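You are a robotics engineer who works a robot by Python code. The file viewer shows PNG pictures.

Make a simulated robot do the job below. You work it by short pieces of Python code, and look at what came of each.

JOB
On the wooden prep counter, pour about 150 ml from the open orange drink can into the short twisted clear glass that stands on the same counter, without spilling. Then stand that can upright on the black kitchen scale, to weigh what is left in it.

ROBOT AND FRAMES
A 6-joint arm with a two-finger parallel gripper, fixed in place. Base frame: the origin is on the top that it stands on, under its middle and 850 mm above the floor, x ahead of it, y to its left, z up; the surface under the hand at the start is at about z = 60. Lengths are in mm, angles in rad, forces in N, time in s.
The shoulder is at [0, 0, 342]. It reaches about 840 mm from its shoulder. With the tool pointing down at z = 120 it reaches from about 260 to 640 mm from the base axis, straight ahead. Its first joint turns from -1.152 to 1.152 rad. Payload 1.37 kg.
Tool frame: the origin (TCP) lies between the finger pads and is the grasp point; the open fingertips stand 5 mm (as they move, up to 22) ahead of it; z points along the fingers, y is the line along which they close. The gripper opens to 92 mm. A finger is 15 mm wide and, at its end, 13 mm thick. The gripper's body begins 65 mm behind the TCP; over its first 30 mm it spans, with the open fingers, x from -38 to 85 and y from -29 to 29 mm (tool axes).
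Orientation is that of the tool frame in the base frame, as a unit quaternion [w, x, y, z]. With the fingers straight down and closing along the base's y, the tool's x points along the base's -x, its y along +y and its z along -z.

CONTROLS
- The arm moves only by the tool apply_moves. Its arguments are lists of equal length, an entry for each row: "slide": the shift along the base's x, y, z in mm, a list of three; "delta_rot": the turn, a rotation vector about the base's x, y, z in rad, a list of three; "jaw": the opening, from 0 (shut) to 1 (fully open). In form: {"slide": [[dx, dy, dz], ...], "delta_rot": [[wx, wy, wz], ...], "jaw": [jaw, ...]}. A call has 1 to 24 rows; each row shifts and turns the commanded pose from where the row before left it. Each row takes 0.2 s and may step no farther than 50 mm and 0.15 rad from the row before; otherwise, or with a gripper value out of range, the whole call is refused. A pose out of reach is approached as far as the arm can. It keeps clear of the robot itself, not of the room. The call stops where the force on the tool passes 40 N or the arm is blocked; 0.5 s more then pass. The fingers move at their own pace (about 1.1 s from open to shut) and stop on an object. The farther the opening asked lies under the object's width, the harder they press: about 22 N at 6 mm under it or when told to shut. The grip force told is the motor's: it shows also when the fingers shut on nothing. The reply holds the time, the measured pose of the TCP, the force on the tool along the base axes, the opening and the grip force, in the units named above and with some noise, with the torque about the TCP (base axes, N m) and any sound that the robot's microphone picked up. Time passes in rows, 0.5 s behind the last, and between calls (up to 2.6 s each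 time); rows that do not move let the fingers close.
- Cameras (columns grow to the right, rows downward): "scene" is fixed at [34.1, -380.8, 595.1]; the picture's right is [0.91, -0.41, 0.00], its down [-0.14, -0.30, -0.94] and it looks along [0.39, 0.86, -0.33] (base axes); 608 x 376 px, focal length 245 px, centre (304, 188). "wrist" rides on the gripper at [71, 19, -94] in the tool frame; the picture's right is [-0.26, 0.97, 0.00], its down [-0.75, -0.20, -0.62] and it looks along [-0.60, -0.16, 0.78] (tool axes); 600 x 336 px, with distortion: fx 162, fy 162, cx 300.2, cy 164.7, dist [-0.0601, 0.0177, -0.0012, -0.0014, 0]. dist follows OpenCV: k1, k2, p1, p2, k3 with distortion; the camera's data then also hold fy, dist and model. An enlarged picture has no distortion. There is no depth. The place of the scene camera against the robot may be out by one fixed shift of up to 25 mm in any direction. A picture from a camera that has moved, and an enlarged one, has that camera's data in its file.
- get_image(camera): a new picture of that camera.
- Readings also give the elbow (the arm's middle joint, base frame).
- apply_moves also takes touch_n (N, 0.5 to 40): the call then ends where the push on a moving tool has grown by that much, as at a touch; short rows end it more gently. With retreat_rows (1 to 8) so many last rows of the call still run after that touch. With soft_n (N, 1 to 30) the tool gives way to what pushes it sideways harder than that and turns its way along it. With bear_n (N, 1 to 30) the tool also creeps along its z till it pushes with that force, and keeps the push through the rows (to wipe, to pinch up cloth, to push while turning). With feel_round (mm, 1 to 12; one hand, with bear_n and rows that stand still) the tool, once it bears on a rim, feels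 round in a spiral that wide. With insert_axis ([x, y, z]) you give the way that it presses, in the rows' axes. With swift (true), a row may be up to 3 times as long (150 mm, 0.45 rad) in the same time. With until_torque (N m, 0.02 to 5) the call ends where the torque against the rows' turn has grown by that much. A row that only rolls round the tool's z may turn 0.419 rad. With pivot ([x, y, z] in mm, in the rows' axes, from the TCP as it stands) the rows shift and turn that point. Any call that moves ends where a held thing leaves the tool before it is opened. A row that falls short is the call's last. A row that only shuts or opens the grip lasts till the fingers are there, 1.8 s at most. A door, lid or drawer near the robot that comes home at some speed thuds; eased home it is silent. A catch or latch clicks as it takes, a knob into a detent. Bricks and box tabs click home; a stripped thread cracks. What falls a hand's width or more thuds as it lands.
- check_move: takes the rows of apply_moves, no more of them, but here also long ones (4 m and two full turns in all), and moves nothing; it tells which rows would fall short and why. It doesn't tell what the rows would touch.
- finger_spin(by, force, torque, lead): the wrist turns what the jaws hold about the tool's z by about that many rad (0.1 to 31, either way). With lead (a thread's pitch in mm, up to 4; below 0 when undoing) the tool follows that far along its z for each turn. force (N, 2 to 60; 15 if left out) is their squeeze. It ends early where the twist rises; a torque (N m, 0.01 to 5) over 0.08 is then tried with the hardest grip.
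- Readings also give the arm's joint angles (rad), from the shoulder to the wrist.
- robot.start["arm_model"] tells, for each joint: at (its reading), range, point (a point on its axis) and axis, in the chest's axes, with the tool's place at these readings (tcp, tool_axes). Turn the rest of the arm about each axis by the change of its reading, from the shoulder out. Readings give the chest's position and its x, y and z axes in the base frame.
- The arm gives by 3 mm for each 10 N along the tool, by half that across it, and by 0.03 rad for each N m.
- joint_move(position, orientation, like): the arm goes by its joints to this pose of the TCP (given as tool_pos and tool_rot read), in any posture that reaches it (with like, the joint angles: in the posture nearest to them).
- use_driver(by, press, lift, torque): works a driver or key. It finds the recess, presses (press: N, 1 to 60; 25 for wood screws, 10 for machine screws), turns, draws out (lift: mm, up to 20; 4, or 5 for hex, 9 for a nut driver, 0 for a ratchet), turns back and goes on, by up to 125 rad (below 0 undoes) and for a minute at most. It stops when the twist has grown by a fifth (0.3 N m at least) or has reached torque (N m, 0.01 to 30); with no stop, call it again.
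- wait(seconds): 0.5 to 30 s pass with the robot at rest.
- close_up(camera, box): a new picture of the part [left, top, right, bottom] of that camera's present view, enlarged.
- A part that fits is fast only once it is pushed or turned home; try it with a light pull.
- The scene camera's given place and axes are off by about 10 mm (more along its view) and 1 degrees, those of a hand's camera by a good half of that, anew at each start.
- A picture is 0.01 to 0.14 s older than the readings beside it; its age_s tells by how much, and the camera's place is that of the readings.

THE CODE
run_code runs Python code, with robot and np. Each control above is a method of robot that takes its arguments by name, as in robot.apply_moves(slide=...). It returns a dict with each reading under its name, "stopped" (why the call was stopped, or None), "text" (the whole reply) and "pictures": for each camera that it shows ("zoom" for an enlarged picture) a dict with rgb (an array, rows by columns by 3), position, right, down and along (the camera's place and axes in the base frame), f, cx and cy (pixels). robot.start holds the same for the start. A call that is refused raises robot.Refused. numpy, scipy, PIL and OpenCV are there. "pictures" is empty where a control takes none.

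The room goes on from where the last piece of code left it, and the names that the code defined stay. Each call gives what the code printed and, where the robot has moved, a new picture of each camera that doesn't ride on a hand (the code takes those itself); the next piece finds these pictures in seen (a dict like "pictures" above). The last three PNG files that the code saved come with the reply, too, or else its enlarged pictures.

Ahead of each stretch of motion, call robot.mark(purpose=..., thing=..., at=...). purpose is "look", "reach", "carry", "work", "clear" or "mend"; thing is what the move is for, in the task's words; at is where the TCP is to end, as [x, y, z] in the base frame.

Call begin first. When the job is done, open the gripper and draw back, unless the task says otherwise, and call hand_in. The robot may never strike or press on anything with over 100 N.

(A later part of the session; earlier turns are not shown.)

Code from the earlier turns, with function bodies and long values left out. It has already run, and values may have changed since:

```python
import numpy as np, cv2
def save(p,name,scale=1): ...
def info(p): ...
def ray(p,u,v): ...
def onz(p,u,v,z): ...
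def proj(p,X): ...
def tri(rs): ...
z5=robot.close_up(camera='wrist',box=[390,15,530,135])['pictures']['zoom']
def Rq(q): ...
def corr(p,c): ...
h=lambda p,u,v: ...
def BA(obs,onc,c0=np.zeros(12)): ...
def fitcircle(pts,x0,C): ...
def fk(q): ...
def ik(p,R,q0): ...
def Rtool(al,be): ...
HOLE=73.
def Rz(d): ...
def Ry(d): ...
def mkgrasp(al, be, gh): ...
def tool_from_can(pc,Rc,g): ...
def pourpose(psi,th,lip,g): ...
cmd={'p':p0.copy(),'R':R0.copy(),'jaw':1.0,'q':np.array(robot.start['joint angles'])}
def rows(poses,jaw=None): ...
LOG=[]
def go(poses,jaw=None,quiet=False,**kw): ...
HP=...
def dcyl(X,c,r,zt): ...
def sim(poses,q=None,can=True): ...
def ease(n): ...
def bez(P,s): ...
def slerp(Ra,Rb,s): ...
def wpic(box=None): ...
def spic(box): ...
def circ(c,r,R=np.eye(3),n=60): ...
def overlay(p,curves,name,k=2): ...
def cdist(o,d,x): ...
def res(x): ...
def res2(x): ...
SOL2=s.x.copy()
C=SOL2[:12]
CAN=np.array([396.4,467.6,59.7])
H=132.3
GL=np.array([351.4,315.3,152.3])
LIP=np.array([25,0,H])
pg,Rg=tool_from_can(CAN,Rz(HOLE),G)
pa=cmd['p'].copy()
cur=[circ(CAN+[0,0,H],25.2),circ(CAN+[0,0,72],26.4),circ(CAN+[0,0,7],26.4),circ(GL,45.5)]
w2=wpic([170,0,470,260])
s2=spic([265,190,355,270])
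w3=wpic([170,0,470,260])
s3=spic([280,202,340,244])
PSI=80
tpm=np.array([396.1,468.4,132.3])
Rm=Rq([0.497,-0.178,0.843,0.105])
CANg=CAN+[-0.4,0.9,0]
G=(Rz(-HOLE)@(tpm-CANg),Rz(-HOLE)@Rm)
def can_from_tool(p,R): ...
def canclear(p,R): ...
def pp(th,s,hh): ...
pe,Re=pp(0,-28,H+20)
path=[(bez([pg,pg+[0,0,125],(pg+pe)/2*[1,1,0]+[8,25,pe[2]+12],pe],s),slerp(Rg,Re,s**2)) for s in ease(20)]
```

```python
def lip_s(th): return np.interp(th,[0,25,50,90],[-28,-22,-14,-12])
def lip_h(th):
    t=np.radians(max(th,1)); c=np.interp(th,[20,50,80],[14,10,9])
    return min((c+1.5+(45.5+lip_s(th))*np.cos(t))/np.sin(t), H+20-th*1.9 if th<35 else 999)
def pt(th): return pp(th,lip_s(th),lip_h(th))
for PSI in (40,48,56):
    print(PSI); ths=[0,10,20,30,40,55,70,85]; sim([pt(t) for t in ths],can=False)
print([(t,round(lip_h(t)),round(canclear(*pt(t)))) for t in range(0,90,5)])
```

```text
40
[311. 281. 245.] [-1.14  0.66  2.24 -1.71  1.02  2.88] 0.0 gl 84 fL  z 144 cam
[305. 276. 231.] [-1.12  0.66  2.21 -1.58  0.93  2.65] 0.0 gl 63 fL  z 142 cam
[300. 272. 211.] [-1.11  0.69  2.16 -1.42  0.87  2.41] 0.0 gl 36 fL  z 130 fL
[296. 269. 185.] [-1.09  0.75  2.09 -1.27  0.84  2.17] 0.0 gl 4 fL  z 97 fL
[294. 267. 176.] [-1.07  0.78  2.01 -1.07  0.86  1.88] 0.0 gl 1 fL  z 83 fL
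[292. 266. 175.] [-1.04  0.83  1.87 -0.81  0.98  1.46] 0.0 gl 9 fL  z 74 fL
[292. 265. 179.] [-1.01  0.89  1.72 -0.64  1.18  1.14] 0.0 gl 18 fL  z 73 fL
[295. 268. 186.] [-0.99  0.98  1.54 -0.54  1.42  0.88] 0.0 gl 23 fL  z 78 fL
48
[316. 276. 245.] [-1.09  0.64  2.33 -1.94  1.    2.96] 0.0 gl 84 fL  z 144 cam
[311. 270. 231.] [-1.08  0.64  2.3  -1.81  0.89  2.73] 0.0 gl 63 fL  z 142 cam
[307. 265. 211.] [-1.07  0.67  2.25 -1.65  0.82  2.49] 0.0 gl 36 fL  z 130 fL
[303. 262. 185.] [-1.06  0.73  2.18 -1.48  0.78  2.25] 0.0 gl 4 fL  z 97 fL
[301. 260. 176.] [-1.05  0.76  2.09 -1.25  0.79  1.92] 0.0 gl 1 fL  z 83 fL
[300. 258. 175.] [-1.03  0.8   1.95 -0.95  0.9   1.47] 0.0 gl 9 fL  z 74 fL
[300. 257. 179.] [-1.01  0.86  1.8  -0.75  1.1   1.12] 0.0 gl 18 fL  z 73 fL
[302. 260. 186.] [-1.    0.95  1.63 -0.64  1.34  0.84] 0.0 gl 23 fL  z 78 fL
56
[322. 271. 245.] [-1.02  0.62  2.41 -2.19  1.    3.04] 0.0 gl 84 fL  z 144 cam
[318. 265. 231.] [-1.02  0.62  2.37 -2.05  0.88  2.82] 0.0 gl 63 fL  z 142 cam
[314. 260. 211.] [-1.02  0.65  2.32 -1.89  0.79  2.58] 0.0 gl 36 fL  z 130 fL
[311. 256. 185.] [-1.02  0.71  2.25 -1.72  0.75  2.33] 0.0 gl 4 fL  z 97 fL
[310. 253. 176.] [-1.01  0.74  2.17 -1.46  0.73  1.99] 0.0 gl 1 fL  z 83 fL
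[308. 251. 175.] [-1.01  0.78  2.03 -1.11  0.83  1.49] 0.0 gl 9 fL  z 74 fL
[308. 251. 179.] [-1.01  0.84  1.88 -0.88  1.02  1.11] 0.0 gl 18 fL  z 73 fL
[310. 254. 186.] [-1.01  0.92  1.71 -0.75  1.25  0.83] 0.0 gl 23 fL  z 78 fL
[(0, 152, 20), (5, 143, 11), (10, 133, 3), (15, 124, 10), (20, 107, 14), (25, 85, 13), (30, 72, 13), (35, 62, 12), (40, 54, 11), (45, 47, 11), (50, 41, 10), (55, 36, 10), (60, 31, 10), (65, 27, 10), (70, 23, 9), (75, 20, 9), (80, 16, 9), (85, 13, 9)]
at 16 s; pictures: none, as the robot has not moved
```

```python
HP.update(fL=([0,32,5],9),fR=([0,-32,5],9),kL=([0,35,-18],11),kR=([0,-35,-18],11))
PSI=52
pl=np.array([386,425,243.]); Rl=Rz(-6)@Rg
path=[(bez([pg,pg+[0,0,70],pl+[3,22,-8],pl],s),slerp(Rg,Rl,s**2)) for s in ease(12)]
sim(path,can=False); print([round(canclear(*x)) for x in path])
r=go([(pg,Rg)],jaw=44.3/92)
if r['grip_force']>12:
    robot.mark(purpose='carry',thing='open orange drink can',at=[float(x) for x in pt(25)[0]])
    r=go(path)
    r=robot.wait(seconds=10); LOG.append(r); print(r['mean force'],r['width'],r['grip_force'])
def cancurves():
    pc,Rc=can_from_tool(np.array(LOG[-1]['tool_pos']),Rq(LOG[-1]['tool_rot']))
    return [circ(pc+Rc@[0,0,H],25.2,Rc),circ(pc+Rc@[0,0,72],26.4,Rc),circ(pc+Rc@[0,0,7],26.4,Rc),circ(GL,45.5)]
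w4=wpic([170,0,470,260]); overlay(w4,cancurves(),'w4.png')
s4=spic([265,160,355,270]); overlay(s4,cancurves(),'s4.png')
```

```text
[396. 468. 136.] [-1.03  1.09  1.66 -2.34  0.77  2.83] 0.0 gl 40 body  z 35 cam
[396. 467. 147.] [-1.03  1.07  1.68 -2.33  0.76  2.81] 0.0 gl 44 body  z 46 cam
[396. 466. 162.] [-1.03  1.03  1.7  -2.31  0.75  2.79] 0.0 gl 50 body  z 61 cam
[395. 464. 179.] [-1.03  0.98  1.72 -2.29  0.73  2.77] 0.0 gl 59 body  z 78 cam
[394. 460. 196.] [-1.03  0.94  1.74 -2.26  0.72  2.74] 0.0 gl 68 body  z 95 cam
[392. 455. 211.] [-1.03  0.9   1.77 -2.23  0.72  2.72] 0.0 gl 78 body  z 110 cam
[391. 448. 223.] [-1.03  0.86  1.79 -2.21  0.72  2.7 ] 0.0 gl 82 cam  z 122 cam
[389. 441. 231.] [-1.03  0.84  1.82 -2.18  0.72  2.69] 0.0 gl 85 cam  z 130 cam
[388. 435. 237.] [-1.03  0.82  1.84 -2.16  0.73  2.68] 0.0 gl 87 cam  z 136 cam
[387. 430. 241.] [-1.03  0.8   1.85 -2.14  0.73  2.67] 0.0 gl 88 cam  z 140 cam
[386. 426. 242.] [-1.03  0.8   1.86 -2.13  0.74  2.67] 0.0 gl 88 cam  z 141 cam
[386. 425. 243.] [-1.03  0.79  1.86 -2.13  0.74  2.67] 0.0 gl 88 cam  z 142 cam
[87, 87, 85, 83, 79, 73, 67, 60, 55, 50, 48, 47]
t: 16.2
tool_pos: [396.1, 468.3, 132.4]
tool_rot: [0.496, -0.179, 0.843, 0.105]
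ft_force: [0.0, -0.7, 0.1]
mean force: [-0.03, -0.1, 0.21]
ft_torque: [0.03, 0.02, 0.01]
width: 49.0
grip_force: 16.2
joint angles: [-1.028, 1.101, 0.0, 1.663, -2.34, 0.775, 2.834]
elbow: [171.8, 287.9, 474.4]
joints allow a turn about the tool's z of: [0.175, -5.76]
chest position: [-0.3, -0.2, 341.9]
chest axes: [[1.0, 0.0, 0.0], [0.0, 1.0, 0.0], [0.0, 0.0, 1.0]]
err [-0.3  0.7  0.7] [-0.001  0.001 -0.001]
t: 19.0
tool_pos: [384.7, 424.8, 244.9]
tool_rot: [0.5, -0.136, 0.851, 0.08]
ft_force: [-0.4, -0.2, -3.3]
ft_torque: [0.02, 0.0, 0.01]
width: 49.0
grip_force: 15.6
joint angles: [-1.028, 0.787, 0.0, 1.868, -2.129, 0.738, 2.67]
elbow: [139.4, 238.0, 570.7]
joints allow a turn about the tool's z of: [0.349, -5.585]
chest position: [-0.3, -0.2, 341.9]
chest axes: [[1.0, 0.0, 0.0], [0.0, 1.0, 0.0], [0.0, 0.0, 1.0]]
err [-1.3 -0.2  1.9] [-0.001  0.002  0.003]
[0.07, 0.0, -2.44] 49.0 15.4
at 29 s; pictures: scene, w4.png, s4.png
```

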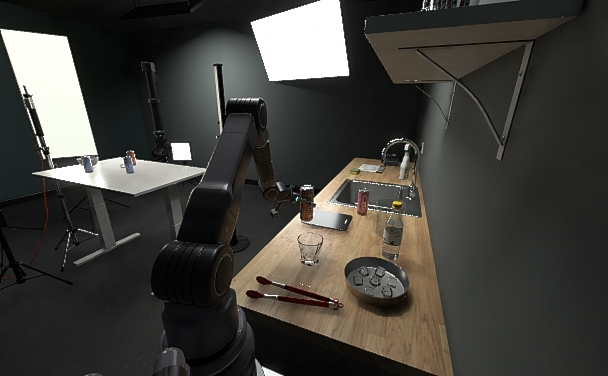

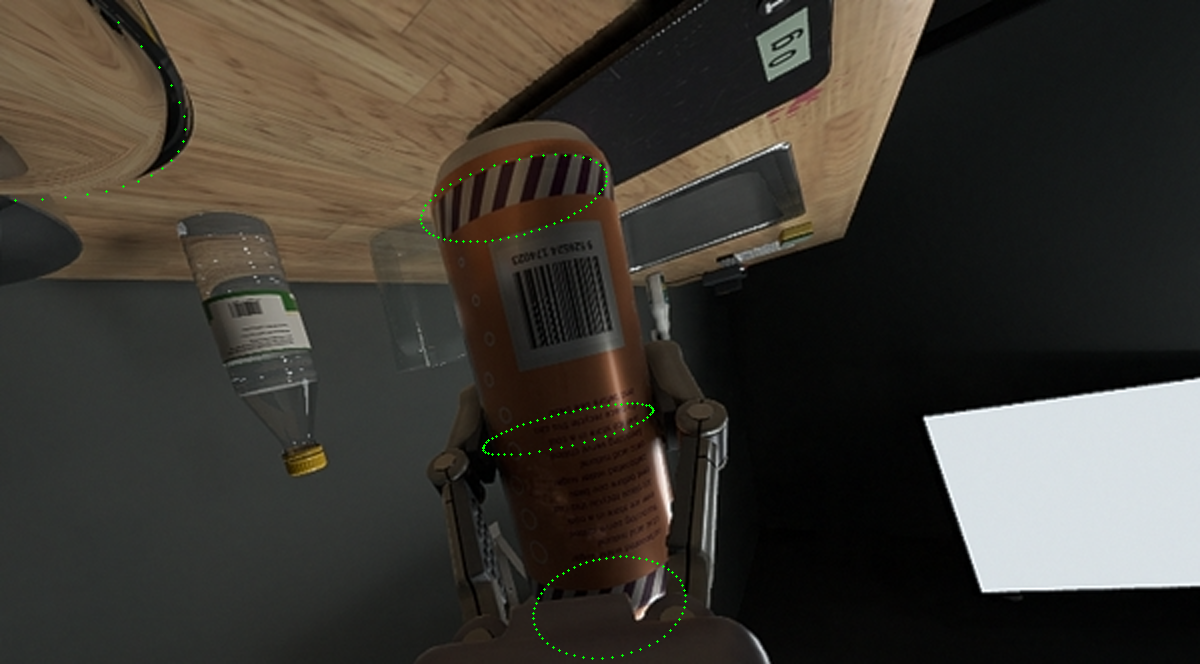

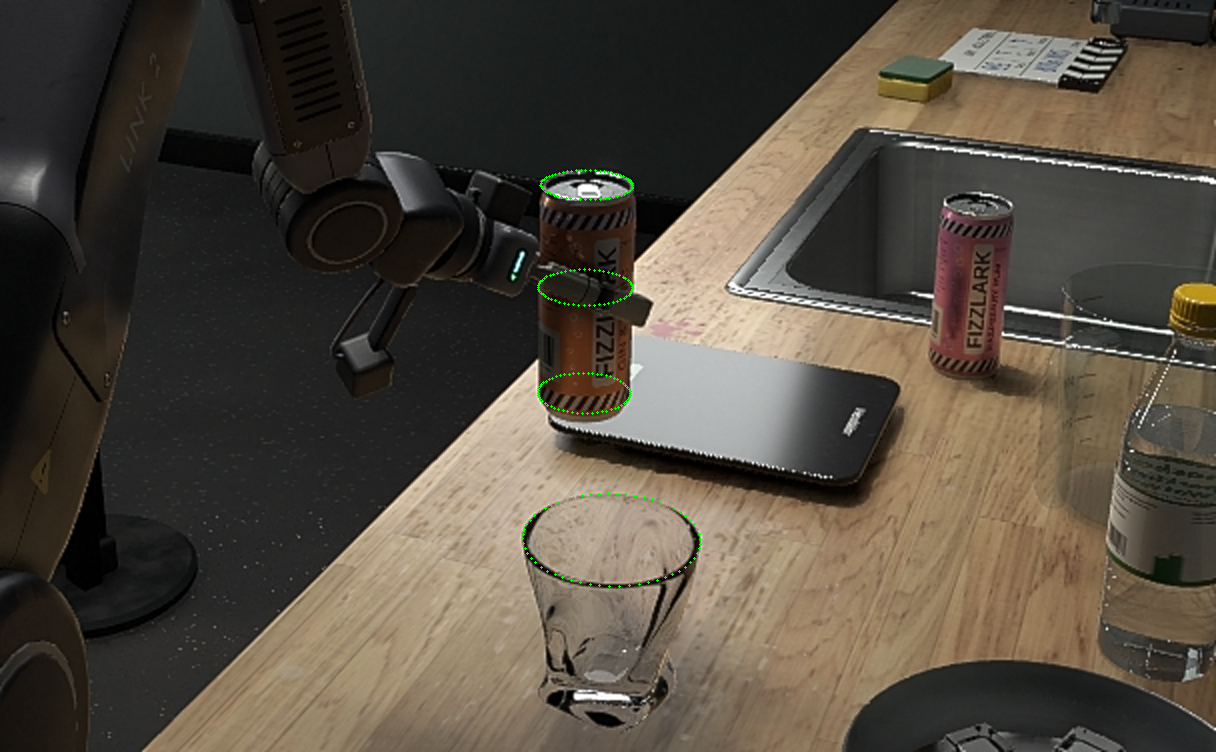

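```python
from scipy.interpolate import PchipInterpolator
def lipstate(p,R):
    pc,Rc=can_from_tool(p,R); L=pc+Rc@LIP-GL
    return np.array([*L,np.degrees(np.arctan2(-Rc[0,1],Rc[1,1])),np.degrees(np.arctan2(-Rc[2,0],Rc[2,2]))])
def st2pose(x): return pourpose(x[3],x[4],GL+x[:3],G)
def st(s,hh,psi,th): return np.array([*(Rz(psi)@[s,0,hh]),psi,th])
a=lipstate(cmd['p'],cmd['R']); print(a)
Wp=[a,st(40,156,60,0),st(-50,165,50,14),st(-32,135,52,18),st(-24,103,52,21)]
path=[st2pose(bez(Wp,s)) for s in ease(18)]
sim(path,can=False); print([round(canclear(*x)) for x in path]); print(np.array([lipstate(*x) for x in path]).round())
print(robot.check_move(**rows(path))['text'])
def vol(th,rl=19,R=26,L=126):
    x=np.linspace(-R,R,2001); w=2*np.sqrt(R*R-x*x); hh=np.clip(L-(rl-x)*np.tan(np.radians(th)),0,L); return np.trapezoid(w*hh,x)/1000
for th in (0,20,30,40,50,60,65,70,72,74,76,78,80,82): print(th,round(vol(th)),round(vol(th,25)),round(vol(th,12)))
```

```text
[ 44.261 132.868 150.385  67.151   0.034]
[385. 422. 243.] [-1.03  0.79  1.88 -2.13  0.75  2.68] 0.0 gl 87 cam  z 142 cam
[382. 412. 244.] [-1.03  0.77  1.91 -2.14  0.76  2.7 ] 0.0 gl 86 cam  z 143 cam
[377. 397. 245.] [-1.02  0.75  1.96 -2.14  0.78  2.72] 0.0 gl 83 fR  z 144 cam
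[370. 378. 246.] [-1.02  0.72  2.03 -2.12  0.8   2.74] 0.0 gl 83 fR  z 147 cam
[361. 357. 248.] [-1.02  0.69  2.09 -2.1   0.82  2.74] 0.0 gl 85 fR  z 150 cam
[350. 335. 250.] [-1.03  0.65  2.16 -2.05  0.83  2.73] 0.0 gl 84 fL  z 153 cam
[339. 314. 250.] [-1.04  0.62  2.21 -2.    0.84  2.71] 0.0 gl 84 fL  z 157 cam
[329. 296. 250.] [-1.04  0.6   2.26 -1.94  0.84  2.68] 0.0 gl 83 fL  z 160 cam
[320. 281. 249.] [-1.05  0.58  2.29 -1.88  0.84  2.64] 0.0 gl 80 fL  z 161 cam
[314. 270. 246.] [-1.05  0.57  2.31 -1.83  0.83  2.6 ] 0.0 gl 76 fL  z 161 cam
[309. 264. 241.] [-1.05  0.57  2.32 -1.8   0.82  2.57] 0.0 gl 71 fL  z 159 cam
[307. 260. 236.] [-1.05  0.58  2.32 -1.78  0.82  2.55] 0.0 gl 64 fL  z 155 cam
[307. 259. 229.] [-1.05  0.6   2.31 -1.76  0.81  2.53] 0.0 gl 57 fL  z 151 fL
[307. 259. 223.] [-1.05  0.62  2.31 -1.76  0.81  2.52] 0.0 gl 51 fL  z 144 fL
[308. 260. 217.] [-1.05  0.63  2.3  -1.76  0.8   2.52] 0.0 gl 44 fL  z 138 fL
[309. 260. 213.] [-1.05  0.65  2.29 -1.76  0.8   2.52] 0.0 gl 40 fL  z 133 fL
[309. 261. 210.] [-1.05  0.66  2.28 -1.76  0.8   2.52] 0.0 gl 36 fL  z 130 fL
[309. 261. 209.] [-1.05  0.66  2.28 -1.76  0.8   2.52] 0.0 gl 35 fL  z 129 fL
[44, 35, 24, 22, 23, 23, 27, 25, 21, 17, 19, 22, 23, 21, 19, 17, 16, 15]
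[[ 43. 129. 151.  67.   0.]
 [ 41. 120. 151.  66.   0.]
 [ 36. 105. 152.  65.   0.]
 [ 30.  86. 153.  63.   1.]
 [ 22.  66. 154.  62.   2.]
 [ 14.  45. 155.  59.   4.]
 [  5.  25. 155.  57.   6.]
 [ -3.   8. 153.  56.   9.]
 [-10.  -5. 150.  54.  11.]
 [-15. -14. 146.  53.  13.]
 [-18. -20. 140.  52.  15.]
 [-19. -22. 133.  52.  17.]
 [-18. -23. 126.  52.  18.]
 [-17. -22. 119.  52.  19.]
 [-16. -21. 112.  52.  20.]
 [-15. -20. 107.  52.  21.]
 [-15. -19. 104.  52.  21.]
 [-15. -19. 103.  52.  21.]]
every row is in reach
0 268 268 268
20 253 248 257
30 244 237 251
40 233 223 244
50 219 204 234
60 197 176 219
65 180 154 207
70 155 122 190
72 142 108 181
74 128 93 170
76 114 79 156
78 99 64 142
80 85 51 128
82 70 38 114
at 29 s; pictures: scene
```

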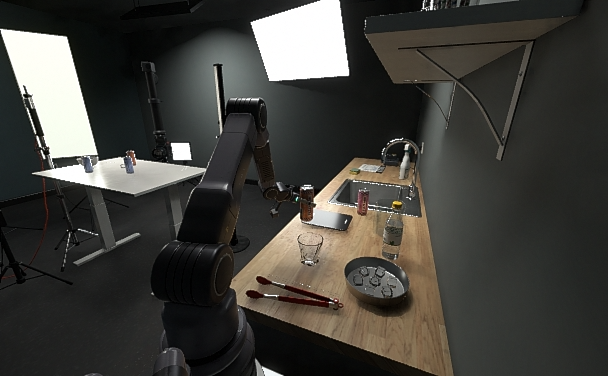

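```python
robot.mark(purpose='carry',thing='open orange drink can',at=[float(x) for x in path[-1][0]])
r=go(path)
r=robot.wait(seconds=10); LOG.append(r); print(r['mean force'],r['width'],r['grip_force'])
print(lipstate(np.array(r['tool_pos']),Rq(r['tool_rot'])))
w5=wpic(); overlay(w5,cancurves(),'w5.png')
s5=spic([260,185,350,272]); overlay(s5,cancurves(),'s5.png')
```

```text
t: 32.9
tool_pos: [308.5, 261.0, 209.1]
tool_rot: [0.399, -0.093, 0.906, -0.109]
ft_force: [-0.4, 0.3, -2.7]
ft_torque: [0.0, 0.0, 0.0]
width: 49.0
grip_force: 13.8
joint angles: [-1.047, 0.656, 0.0, 2.286, -1.752, 0.799, 2.512]
elbow: [119.9, 212.2, 605.6]
joints allow a turn about the tool's z of: [0.349, -5.411]
chest position: [-0.3, -0.2, 341.9]
chest axes: [[1.0, 0.0, 0.0], [0.0, 1.0, 0.0], [0.0, 0.0, 1.0]]
err [-0.643 -0.011  0.552] [-0.001  0.001  0.001]
[0.01, 0.04, -2.55] 49.0 13.7
[-15.372 -18.776 103.588  52.029  21.082]
at 43 s; pictures: scene, w5.png, s5.png
```

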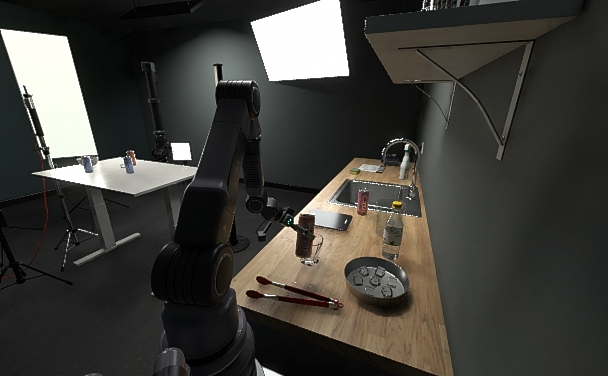

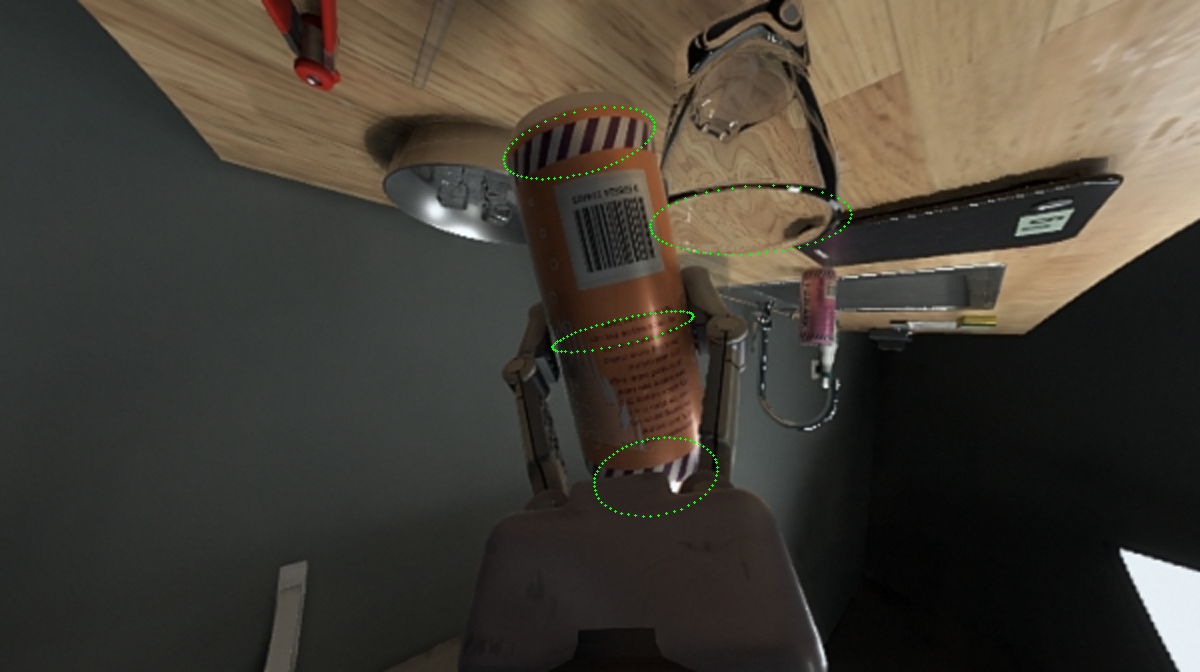

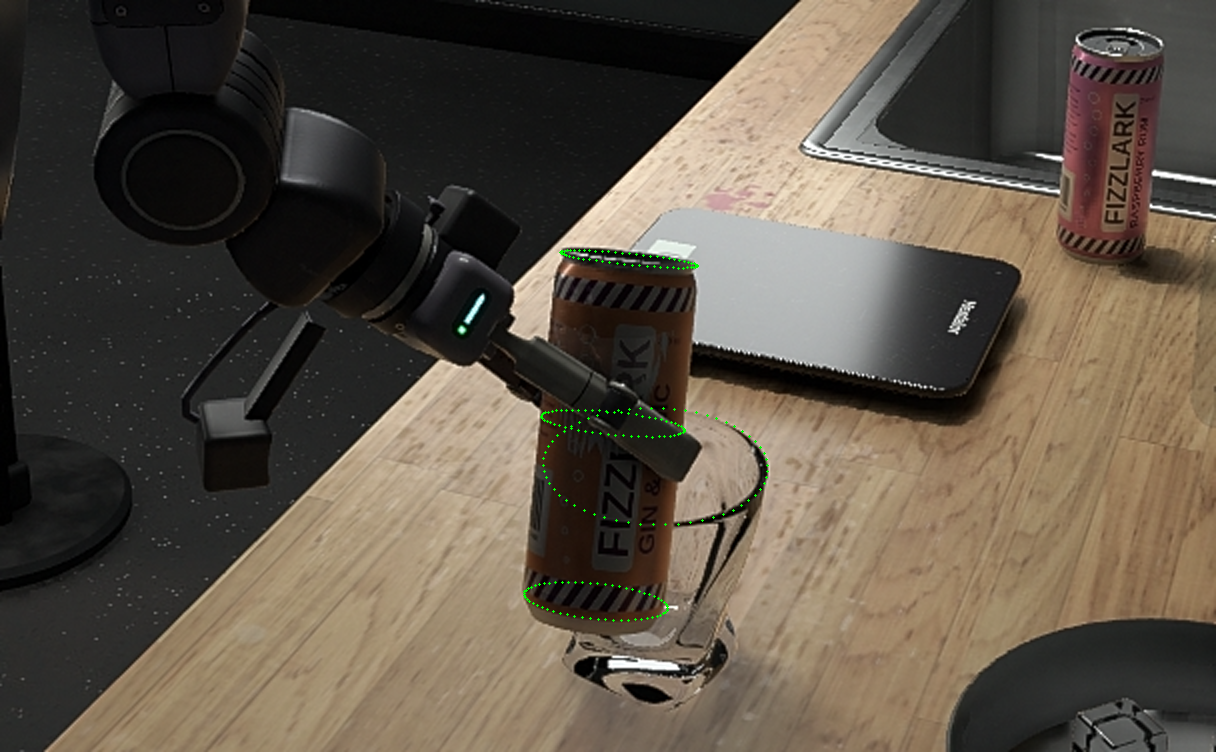

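```python
y5=wpic([300,0,460,150]); overlay(y5,cancurves(),'y5.png')
y6=wpic([315,75,445,148]); overlay(y6,cancurves(),'y6.png')
r=robot.wait(seconds=10); LOG.append(r); print(r['mean force'],r['width'],r['grip_force'])
sim([pt(t) for t in range(21,84,4)],can=False)
```

```text
[-0.03, 0.01, -2.48] 49.0 13.5
[310. 262. 207.] [-1.05  0.67  2.28 -1.76  0.8   2.52] 0.0 gl 34 fL  z 127 fL
[308. 260. 194.] [-1.04  0.7   2.25 -1.7   0.78  2.43] 0.0 gl 20 fL  z 113 fL
[307. 259. 186.] [-1.04  0.72  2.22 -1.62  0.76  2.32] 0.0 gl 11 fL  z 103 fL
[307. 258. 181.] [-1.04  0.73  2.19 -1.53  0.75  2.19] 0.0 gl 6 fL  z 97 fL
[306. 257. 178.] [-1.03  0.74  2.16 -1.43  0.75  2.06] 0.0 gl 4 fL  z 92 fL
[305. 256. 176.] [-1.03  0.75  2.12 -1.33  0.76  1.92] 0.0 gl 4 fL  z 88 fL
[305. 256. 175.] [-1.03  0.76  2.09 -1.23  0.78  1.78] 0.0 gl 6 fL  z 86 fL
[305. 255. 175.] [-1.02  0.77  2.05 -1.14  0.81  1.65] 0.0 gl 7 fL  z 85 fL
[304. 255. 175.] [-1.02  0.78  2.01 -1.06  0.84  1.53] 0.0 gl 10 fL  z 83 fL
[304. 254. 175.] [-1.02  0.8   1.97 -0.99  0.89  1.42] 0.0 gl 12 fL  z 83 fL
[304. 254. 176.] [-1.02  0.81  1.93 -0.93  0.93  1.32] 0.0 gl 14 fL  z 83 fL
[304. 254. 177.] [-1.01  0.83  1.89 -0.87  0.99  1.22] 0.0 gl 16 fL  z 83 fL
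[304. 254. 178.] [-1.01  0.85  1.85 -0.82  1.04  1.13] 0.0 gl 17 fL  z 84 fL
[304. 254. 180.] [-1.01  0.87  1.81 -0.78  1.1   1.05] 0.0 gl 19 fL  z 85 fL
[304. 255. 182.] [-1.01  0.89  1.76 -0.75  1.16  0.97] 0.0 gl 20 fL  z 87 fL
[305. 256. 184.] [-1.01  0.91  1.72 -0.72  1.23  0.9 ] 0.0 gl 21 kL  z 88 fL
at 53 s; pictures: scene, y5.png, y6.png
```

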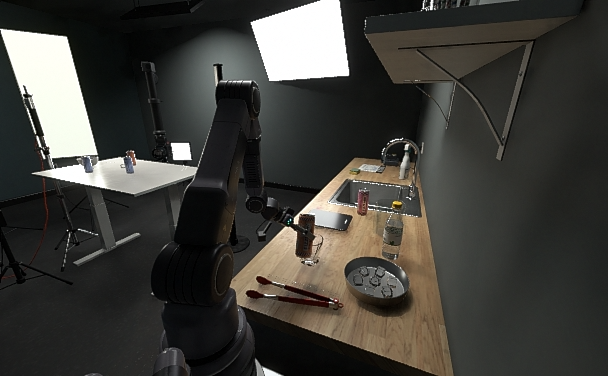

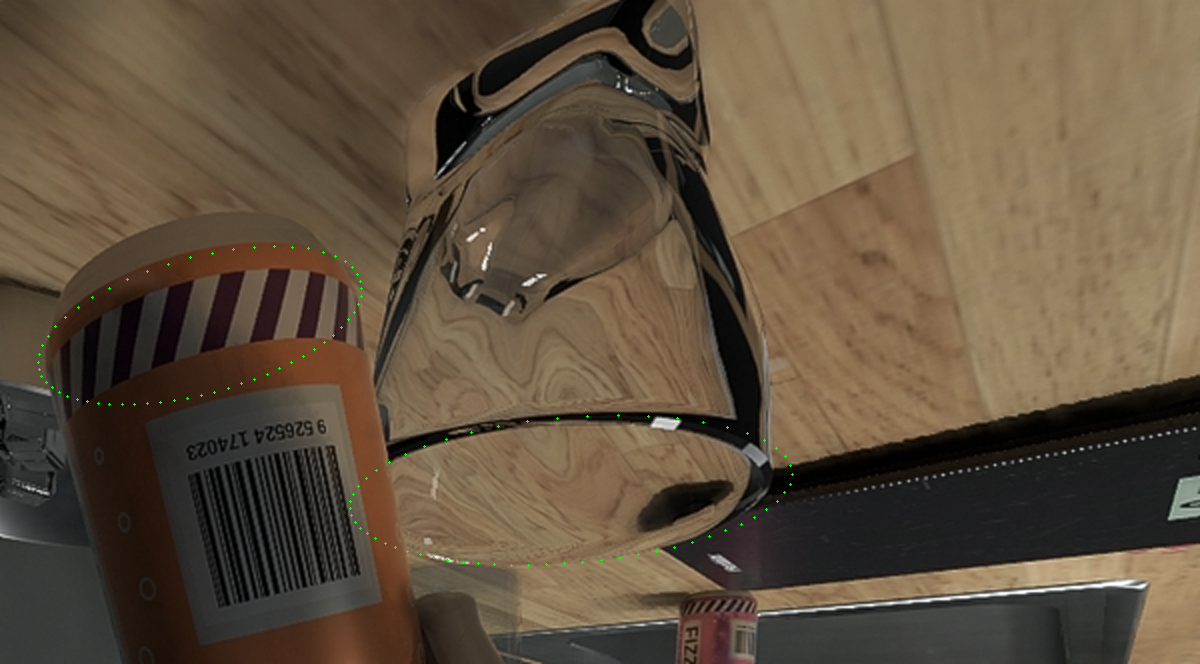

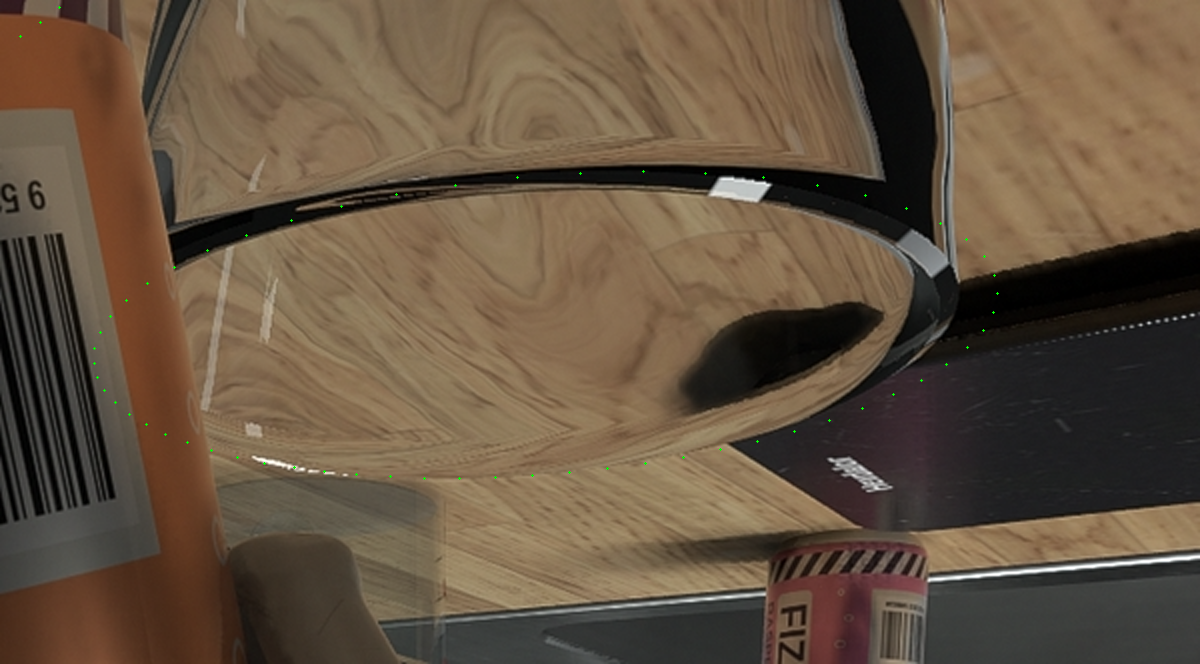

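```python
GL=np.array([351.4,313.0,152.3]); W0=2.49
a=lipstate(cmd['p'],cmd['R']); print(a)
TH=[21,27,34,42,52,62,72,85]
fs=PchipInterpolator(TH,[-22.2,-21,-19,-17,-15,-14,-13,-13]); fh=PchipInterpolator(TH,[103,88,74,60,45,33,24,15])
def pt(th): return st2pose(st(float(fs(th)),float(fh(th)),52,th))
n=24; t=np.arange(1,n+1)/n; v=np.minimum(1,np.minimum(t/0.12,(1.04-t)/0.35)); ths=21+(69-21)*np.cumsum(v)/v.sum()
path=[pt(x) for x in ths]; print(ths.round(1))
sim(path,can=False); print([round(canclear(*x)) for x in path],[round(canclear(*pt(x))) for x in (72,76,80,85)])
print(robot.check_move(**rows(path))['text'])
```

```text
[-14.776 -16.612 103.     52.     21.   ]
[21.9 23.6 26.1 28.6 31.1 33.5 36.  38.5 41.  43.5 46.  48.5 51.  53.5
 55.9 58.4 60.8 62.9 64.6 66.1 67.3 68.1 68.7 69. ]
[310. 260. 207.] [-1.04  0.66  2.28 -1.74  0.79  2.49] 0.0 gl 33 fL  z 127 fL
[309. 259. 204.] [-1.04  0.67  2.27 -1.71  0.78  2.45] 0.0 gl 29 fL  z 123 fL
[308. 258. 200.] [-1.04  0.68  2.25 -1.66  0.77  2.38] 0.0 gl 25 fL  z 118 fL
[308. 257. 196.] [-1.04  0.69  2.23 -1.61  0.76  2.3 ] 0.0 gl 21 fL  z 113 fL
[307. 256. 194.] [-1.03  0.69  2.22 -1.55  0.76  2.22] 0.0 gl 17 fL  z 110 fL
[307. 255. 191.] [-1.03  0.7   2.2  -1.49  0.75  2.14] 0.0 gl 15 fL  z 106 fL
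[306. 255. 189.] [-1.03  0.71  2.18 -1.43  0.75  2.06] 0.0 gl 12 fL  z 103 fL
[306. 254. 187.] [-1.03  0.71  2.16 -1.37  0.76  1.97] 0.0 gl 11 fL  z 100 fL
[305. 254. 185.] [-1.03  0.72  2.13 -1.32  0.77  1.89] 0.0 gl 10 fL  z 98 fL
[305. 253. 184.] [-1.03  0.73  2.11 -1.26  0.78  1.81] 0.0 gl 9 fL  z 95 fL
[304. 253. 183.] [-1.02  0.74  2.09 -1.2   0.79  1.73] 0.0 gl 9 fL  z 93 fL
[304. 252. 181.] [-1.02  0.75  2.07 -1.15  0.81  1.66] 0.0 gl 10 fL  z 92 fL
[304. 252. 181.] [-1.02  0.76  2.04 -1.1   0.83  1.58] 0.0 gl 10 fL  z 90 fL
[304. 252. 180.] [-1.02  0.77  2.02 -1.05  0.85  1.51] 0.0 gl 11 fL  z 89 fL
[303. 251. 180.] [-1.02  0.78  2.   -1.01  0.88  1.45] 0.0 gl 12 fL  z 88 fL
[303. 251. 179.] [-1.02  0.79  1.97 -0.97  0.9   1.38] 0.0 gl 14 fL  z 87 fL
[303. 251. 179.] [-1.01  0.8   1.95 -0.93  0.93  1.32] 0.0 gl 15 fL  z 87 fL
[303. 251. 179.] [-1.01  0.81  1.93 -0.9   0.96  1.27] 0.0 gl 16 fL  z 86 fL
[303. 251. 180.] [-1.01  0.82  1.91 -0.88  0.98  1.23] 0.0 gl 16 fL  z 86 fL
[303. 251. 180.] [-1.01  0.82  1.89 -0.86  1.    1.2 ] 0.0 gl 17 fL  z 86 fL
[303. 251. 180.] [-1.01  0.83  1.88 -0.84  1.02  1.17] 0.0 gl 17 fL  z 86 fL
[303. 251. 181.] [-1.01  0.83  1.87 -0.83  1.03  1.15] 0.0 gl 17 fL  z 87 fL
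[304. 252. 181.] [-1.01  0.84  1.86 -0.83  1.04  1.14] 0.0 gl 18 fL  z 87 fL
[304. 252. 181.] [-1.01  0.84  1.86 -0.82  1.04  1.13] 0.0 gl 18 fL  z 87 fL
[14, 15, 16, 17, 18, 18, 18, 18, 18, 17, 17, 16, 15, 15, 14, 14, 13, 13, 12, 12, 12, 12, 12, 12] [11, 11, 11, 11]
every row is in reach
at 53 s; pictures: scene
```

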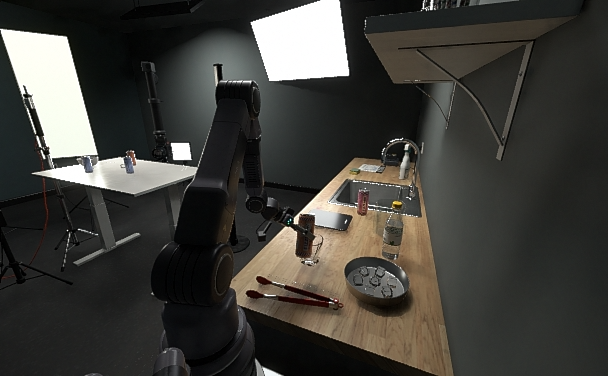

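```python
robot.mark(purpose='work',thing='pour from the orange drink can into the short twisted clear glass',at=[float(x) for x in path[-1][0]])
r=go(path)
w6=wpic([230,20,530,290]); save(w6,'w6.png',2)
s6=spic([265,200,350,275]); overlay(s6,cancurves(),'s6.png')
for d in (2,5):
    r=robot.wait(seconds=d); LOG.append(r); print(r['mean force'],r['width'],r['grip_force'],'poured',(W0+r['mean force'][2])/9.81*1000)
print(lipstate(np.array(r['tool_pos']),Rq(r['tool_rot'])))
w7=wpic([230,20,530,290]); save(w7,'w7.png',2)
```

```text
t: 58.0
tool_pos: [301.5, 251.6, 181.7]
tool_rot: [0.109, -0.24, 0.892, -0.367]
ft_force: [0.4, -0.2, -1.8]
ft_torque: [0.02, -0.02, 0.01]
width: 49.0
grip_force: 13.5
joint angles: [-1.012, 0.833, 0.0, 1.864, -0.826, 1.044, 1.136]
elbow: [152.1, 239.8, 561.3]
joints allow a turn about the tool's z of: [1.745, -4.014]
chest position: [-0.3, -0.2, 341.9]
chest axes: [[1.0, 0.0, 0.0], [0.0, 1.0, 0.0], [0.0, 0.0, 1.0]]
err [-2.056  0.04   0.94 ] [-0.001 -0.001  0.001]
[-0.32, -0.21, -2.03] 49.0 13.9 poured 46.89092762487262
[0.05, -0.04, -1.91] 49.0 13.1 poured 59.12334352701328
[-10.188 -10.399  27.276  52.04   69.015]
at 67 s; pictures: scene, w6.png, s6.png, w7.png
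```

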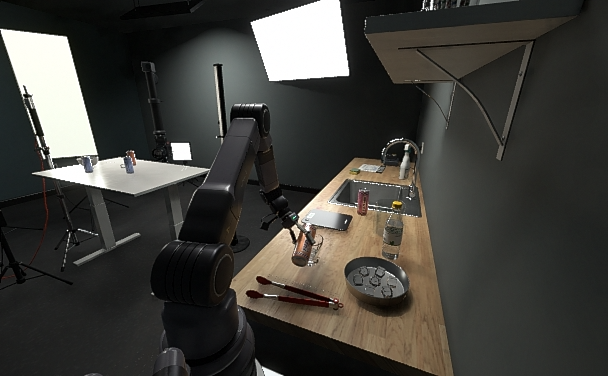

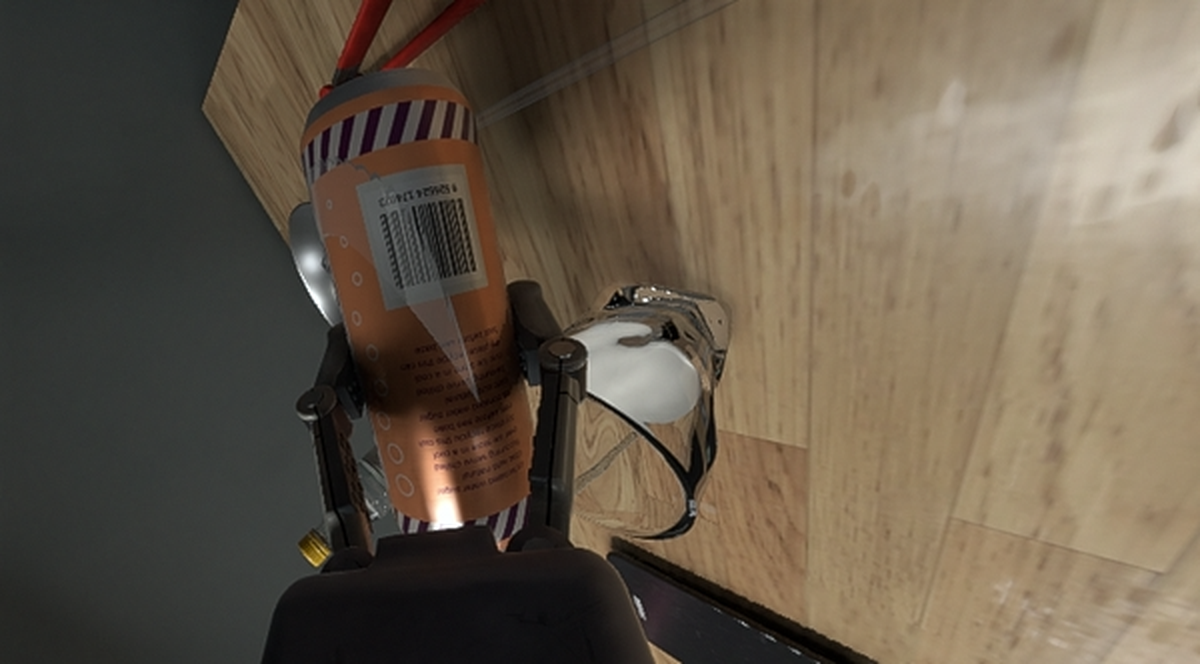

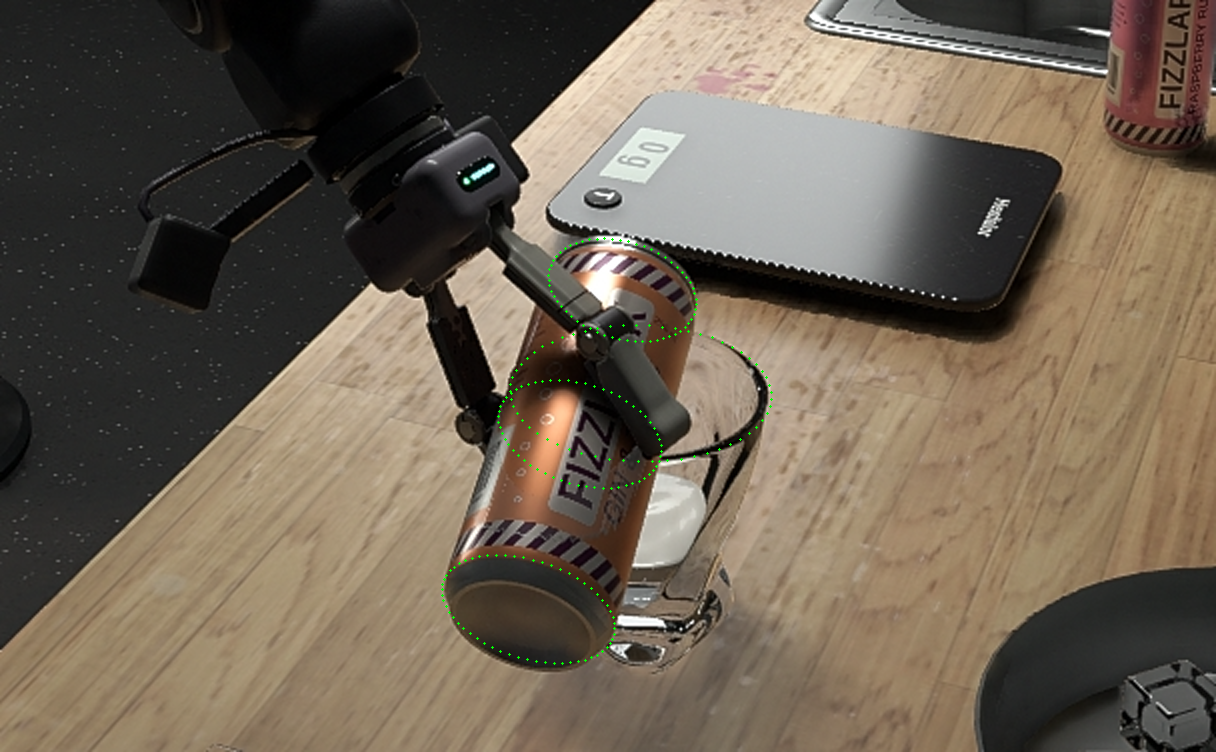

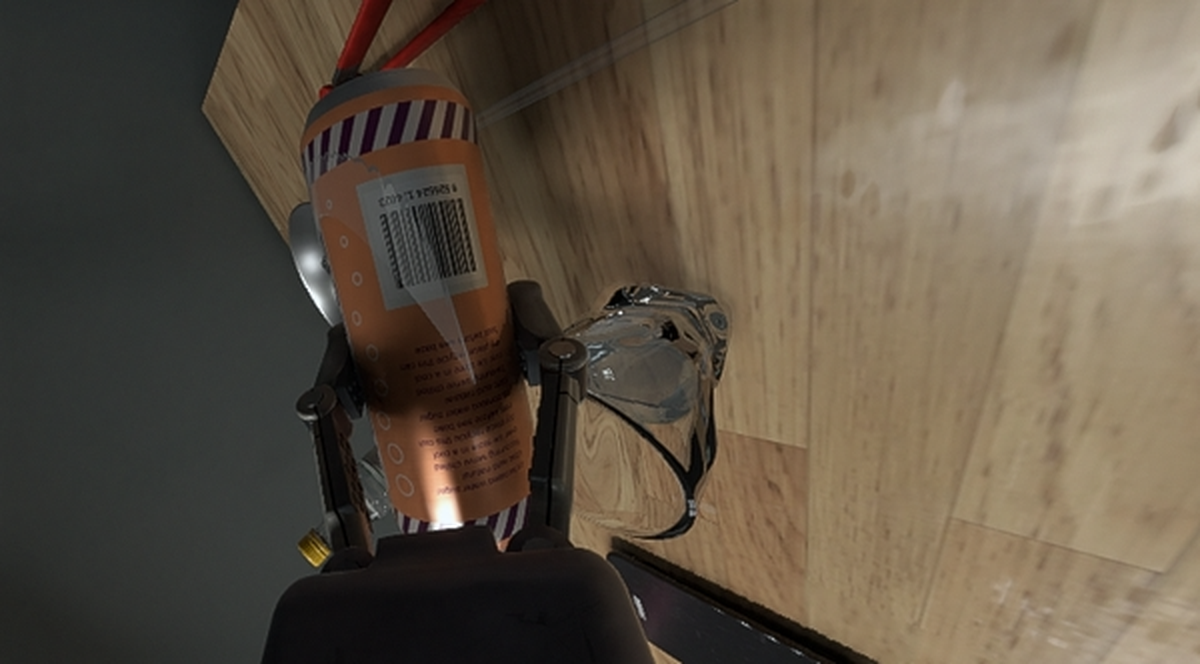

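```python
path=[pt(69+11*s) for s in ease(18)]
robot.mark(purpose='work',thing='pour from the orange drink can into the short twisted clear glass',at=[float(x) for x in path[-1][0]])
r=go(path)
w6=wpic([230,20,530,290]); save(w6,'w6.png',2)
s6=spic([265,200,350,275]); overlay(s6,cancurves(),'s6.png')
for d in (3,15):
    r=robot.wait(seconds=d); LOG.append(r); print(r['mean force'],r['width'],r['grip_force'],'poured',(W0+r['mean force'][2])/9.81*1000)
print(lipstate(np.array(r['tool_pos']),Rq(r['tool_rot'])))
w7=wpic([230,20,530,290]); save(w7,'w7.png',2)
```

```text
t: 70.3
tool_pos: [303.7, 252.3, 186.4]
tool_rot: [0.039, -0.268, 0.866, -0.42]
ft_force: [0.4, 1.6, -1.2]
ft_torque: [0.03, -0.04, -0.01]
width: 49.0
grip_force: 13.5
joint angles: [-1.005, 0.892, 0.0, 1.745, -0.731, 1.21, 0.929]
elbow: [160.6, 250.9, 542.1]
joints allow a turn about the tool's z of: [2.094, -3.84]
chest position: [-0.3, -0.2, 341.9]
chest axes: [[1.0, 0.0, 0.0], [0.0, 1.0, 0.0], [0.0, 0.0, 1.0]]
err [-0.918 -0.619  1.654] [-0.003 -0.005  0.001]
[0.09, 0.06, -1.29] 49.0 12.6 poured 122.32415902140674
[-0.06, -0.03, -1.29] 49.0 12.9 poured 122.32415902140674
[ -8.901 -10.877  19.791  52.05   79.99 ]
at 90 s; pictures: scene, w6.png, s6.png, w7.png
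```

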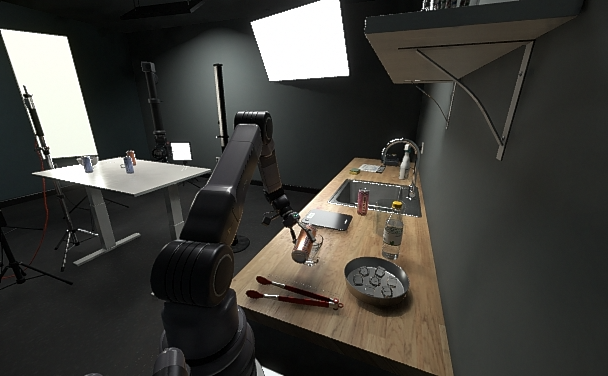

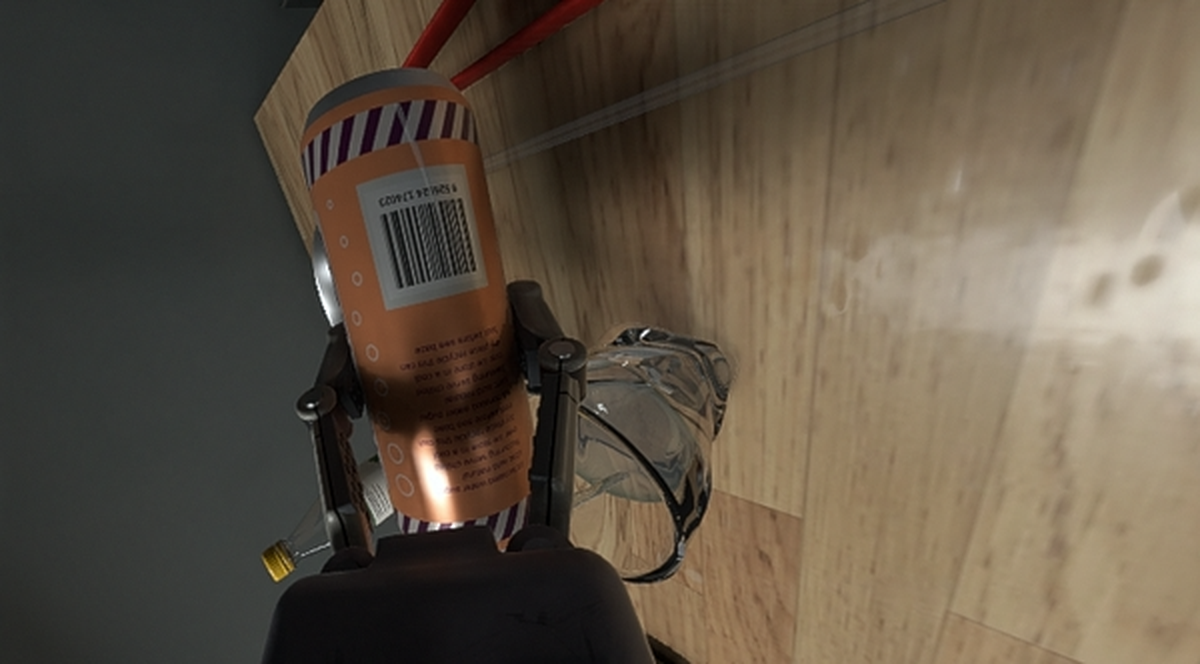

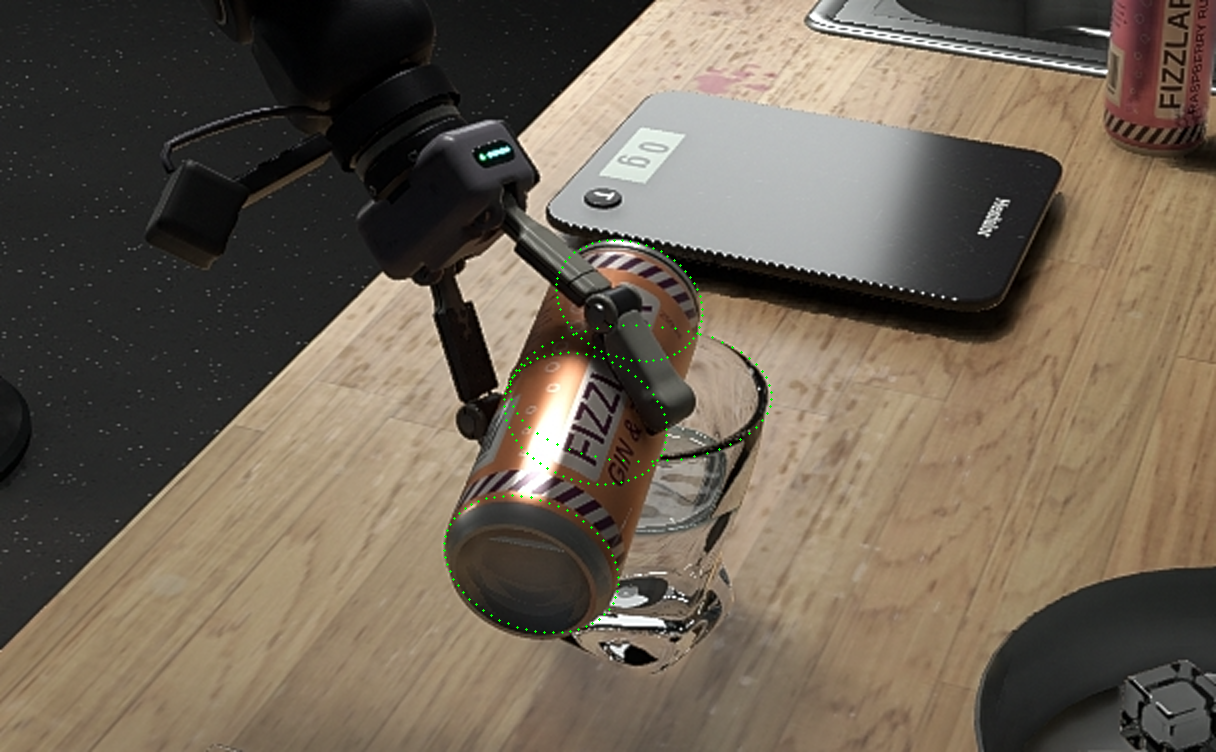

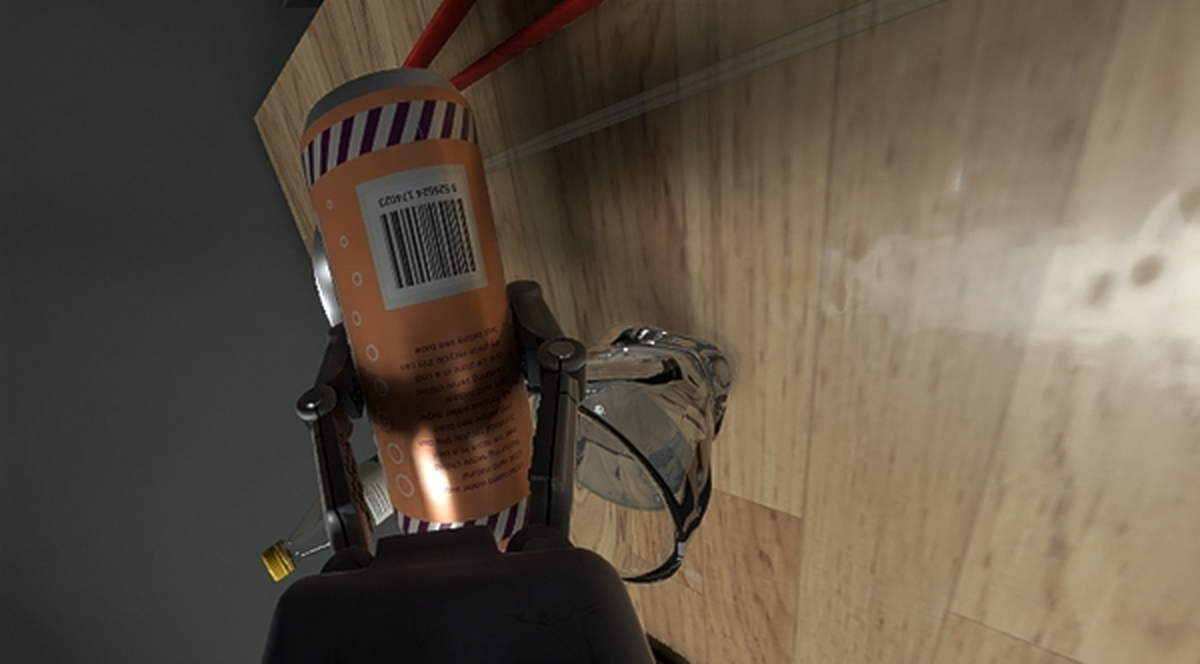

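```python
path=[pt(80+3.9*s) for s in ease(7)]
robot.mark(purpose='work',thing='pour from the orange drink can into the short twisted clear glass',at=[float(x) for x in path[-1][0]])
r=go(path)
for d in (4,15):
    r=robot.wait(seconds=d); LOG.append(r); print(r['mean force'],r['width'],r['grip_force'],'poured',(W0+r['mean force'][2])/9.81*1000)
print(lipstate(np.array(r['tool_pos']),Rq(r['tool_rot'])))
w7=wpic([230,20,530,290]); save(w7,'w7.png',2)
s6=spic([265,200,350,275]); overlay(s6,cancurves(),'s6.png')
zc5=corr(z5,C)
SC=np.array([onz(zc5,*h(z5,*a)[1:],77.5) for a in [(735,25),(912,262),(445,645),(268,495)]]); print(SC,SC.mean(0))
```

```text
t: 91.6
tool_pos: [305.0, 253.4, 188.4]
tool_rot: [0.016, -0.277, 0.856, -0.436]
ft_force: [-1.0, -0.1, -1.2]
ft_torque: [0.01, -0.03, 0.02]
width: 49.0
grip_force: 12.8
joint angles: [-1.005, 0.915, 0.0, 1.703, -0.709, 1.269, 0.866]
elbow: [161.9, 255.2, 535.9]
joints allow a turn about the tool's z of: [2.094, -3.84]
chest position: [-0.3, -0.2, 341.9]
chest axes: [[1.0, 0.0, 0.0], [0.0, 1.0, 0.0], [0.0, 0.0, 1.0]]
err [-0.308 -0.402  1.874] [ 0.001 -0.008  0.002]
[0.02, 0.05, -1.14] 49.0 13.0 poured 137.6146788990826
[-0.01, -0.02, -0.98] 49.0 12.8 poured 153.92456676860348
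[ -8.339 -10.508  17.831  52.143  83.612]
[[428.361 589.269  77.5  ]
 [542.327 702.921  77.5  ]
 [700.036 545.724  77.5  ]
 [576.481 432.363  77.5  ]] [561.801 567.569  77.5  ]
at 111 s; pictures: scene, w7.png, s6.png
```

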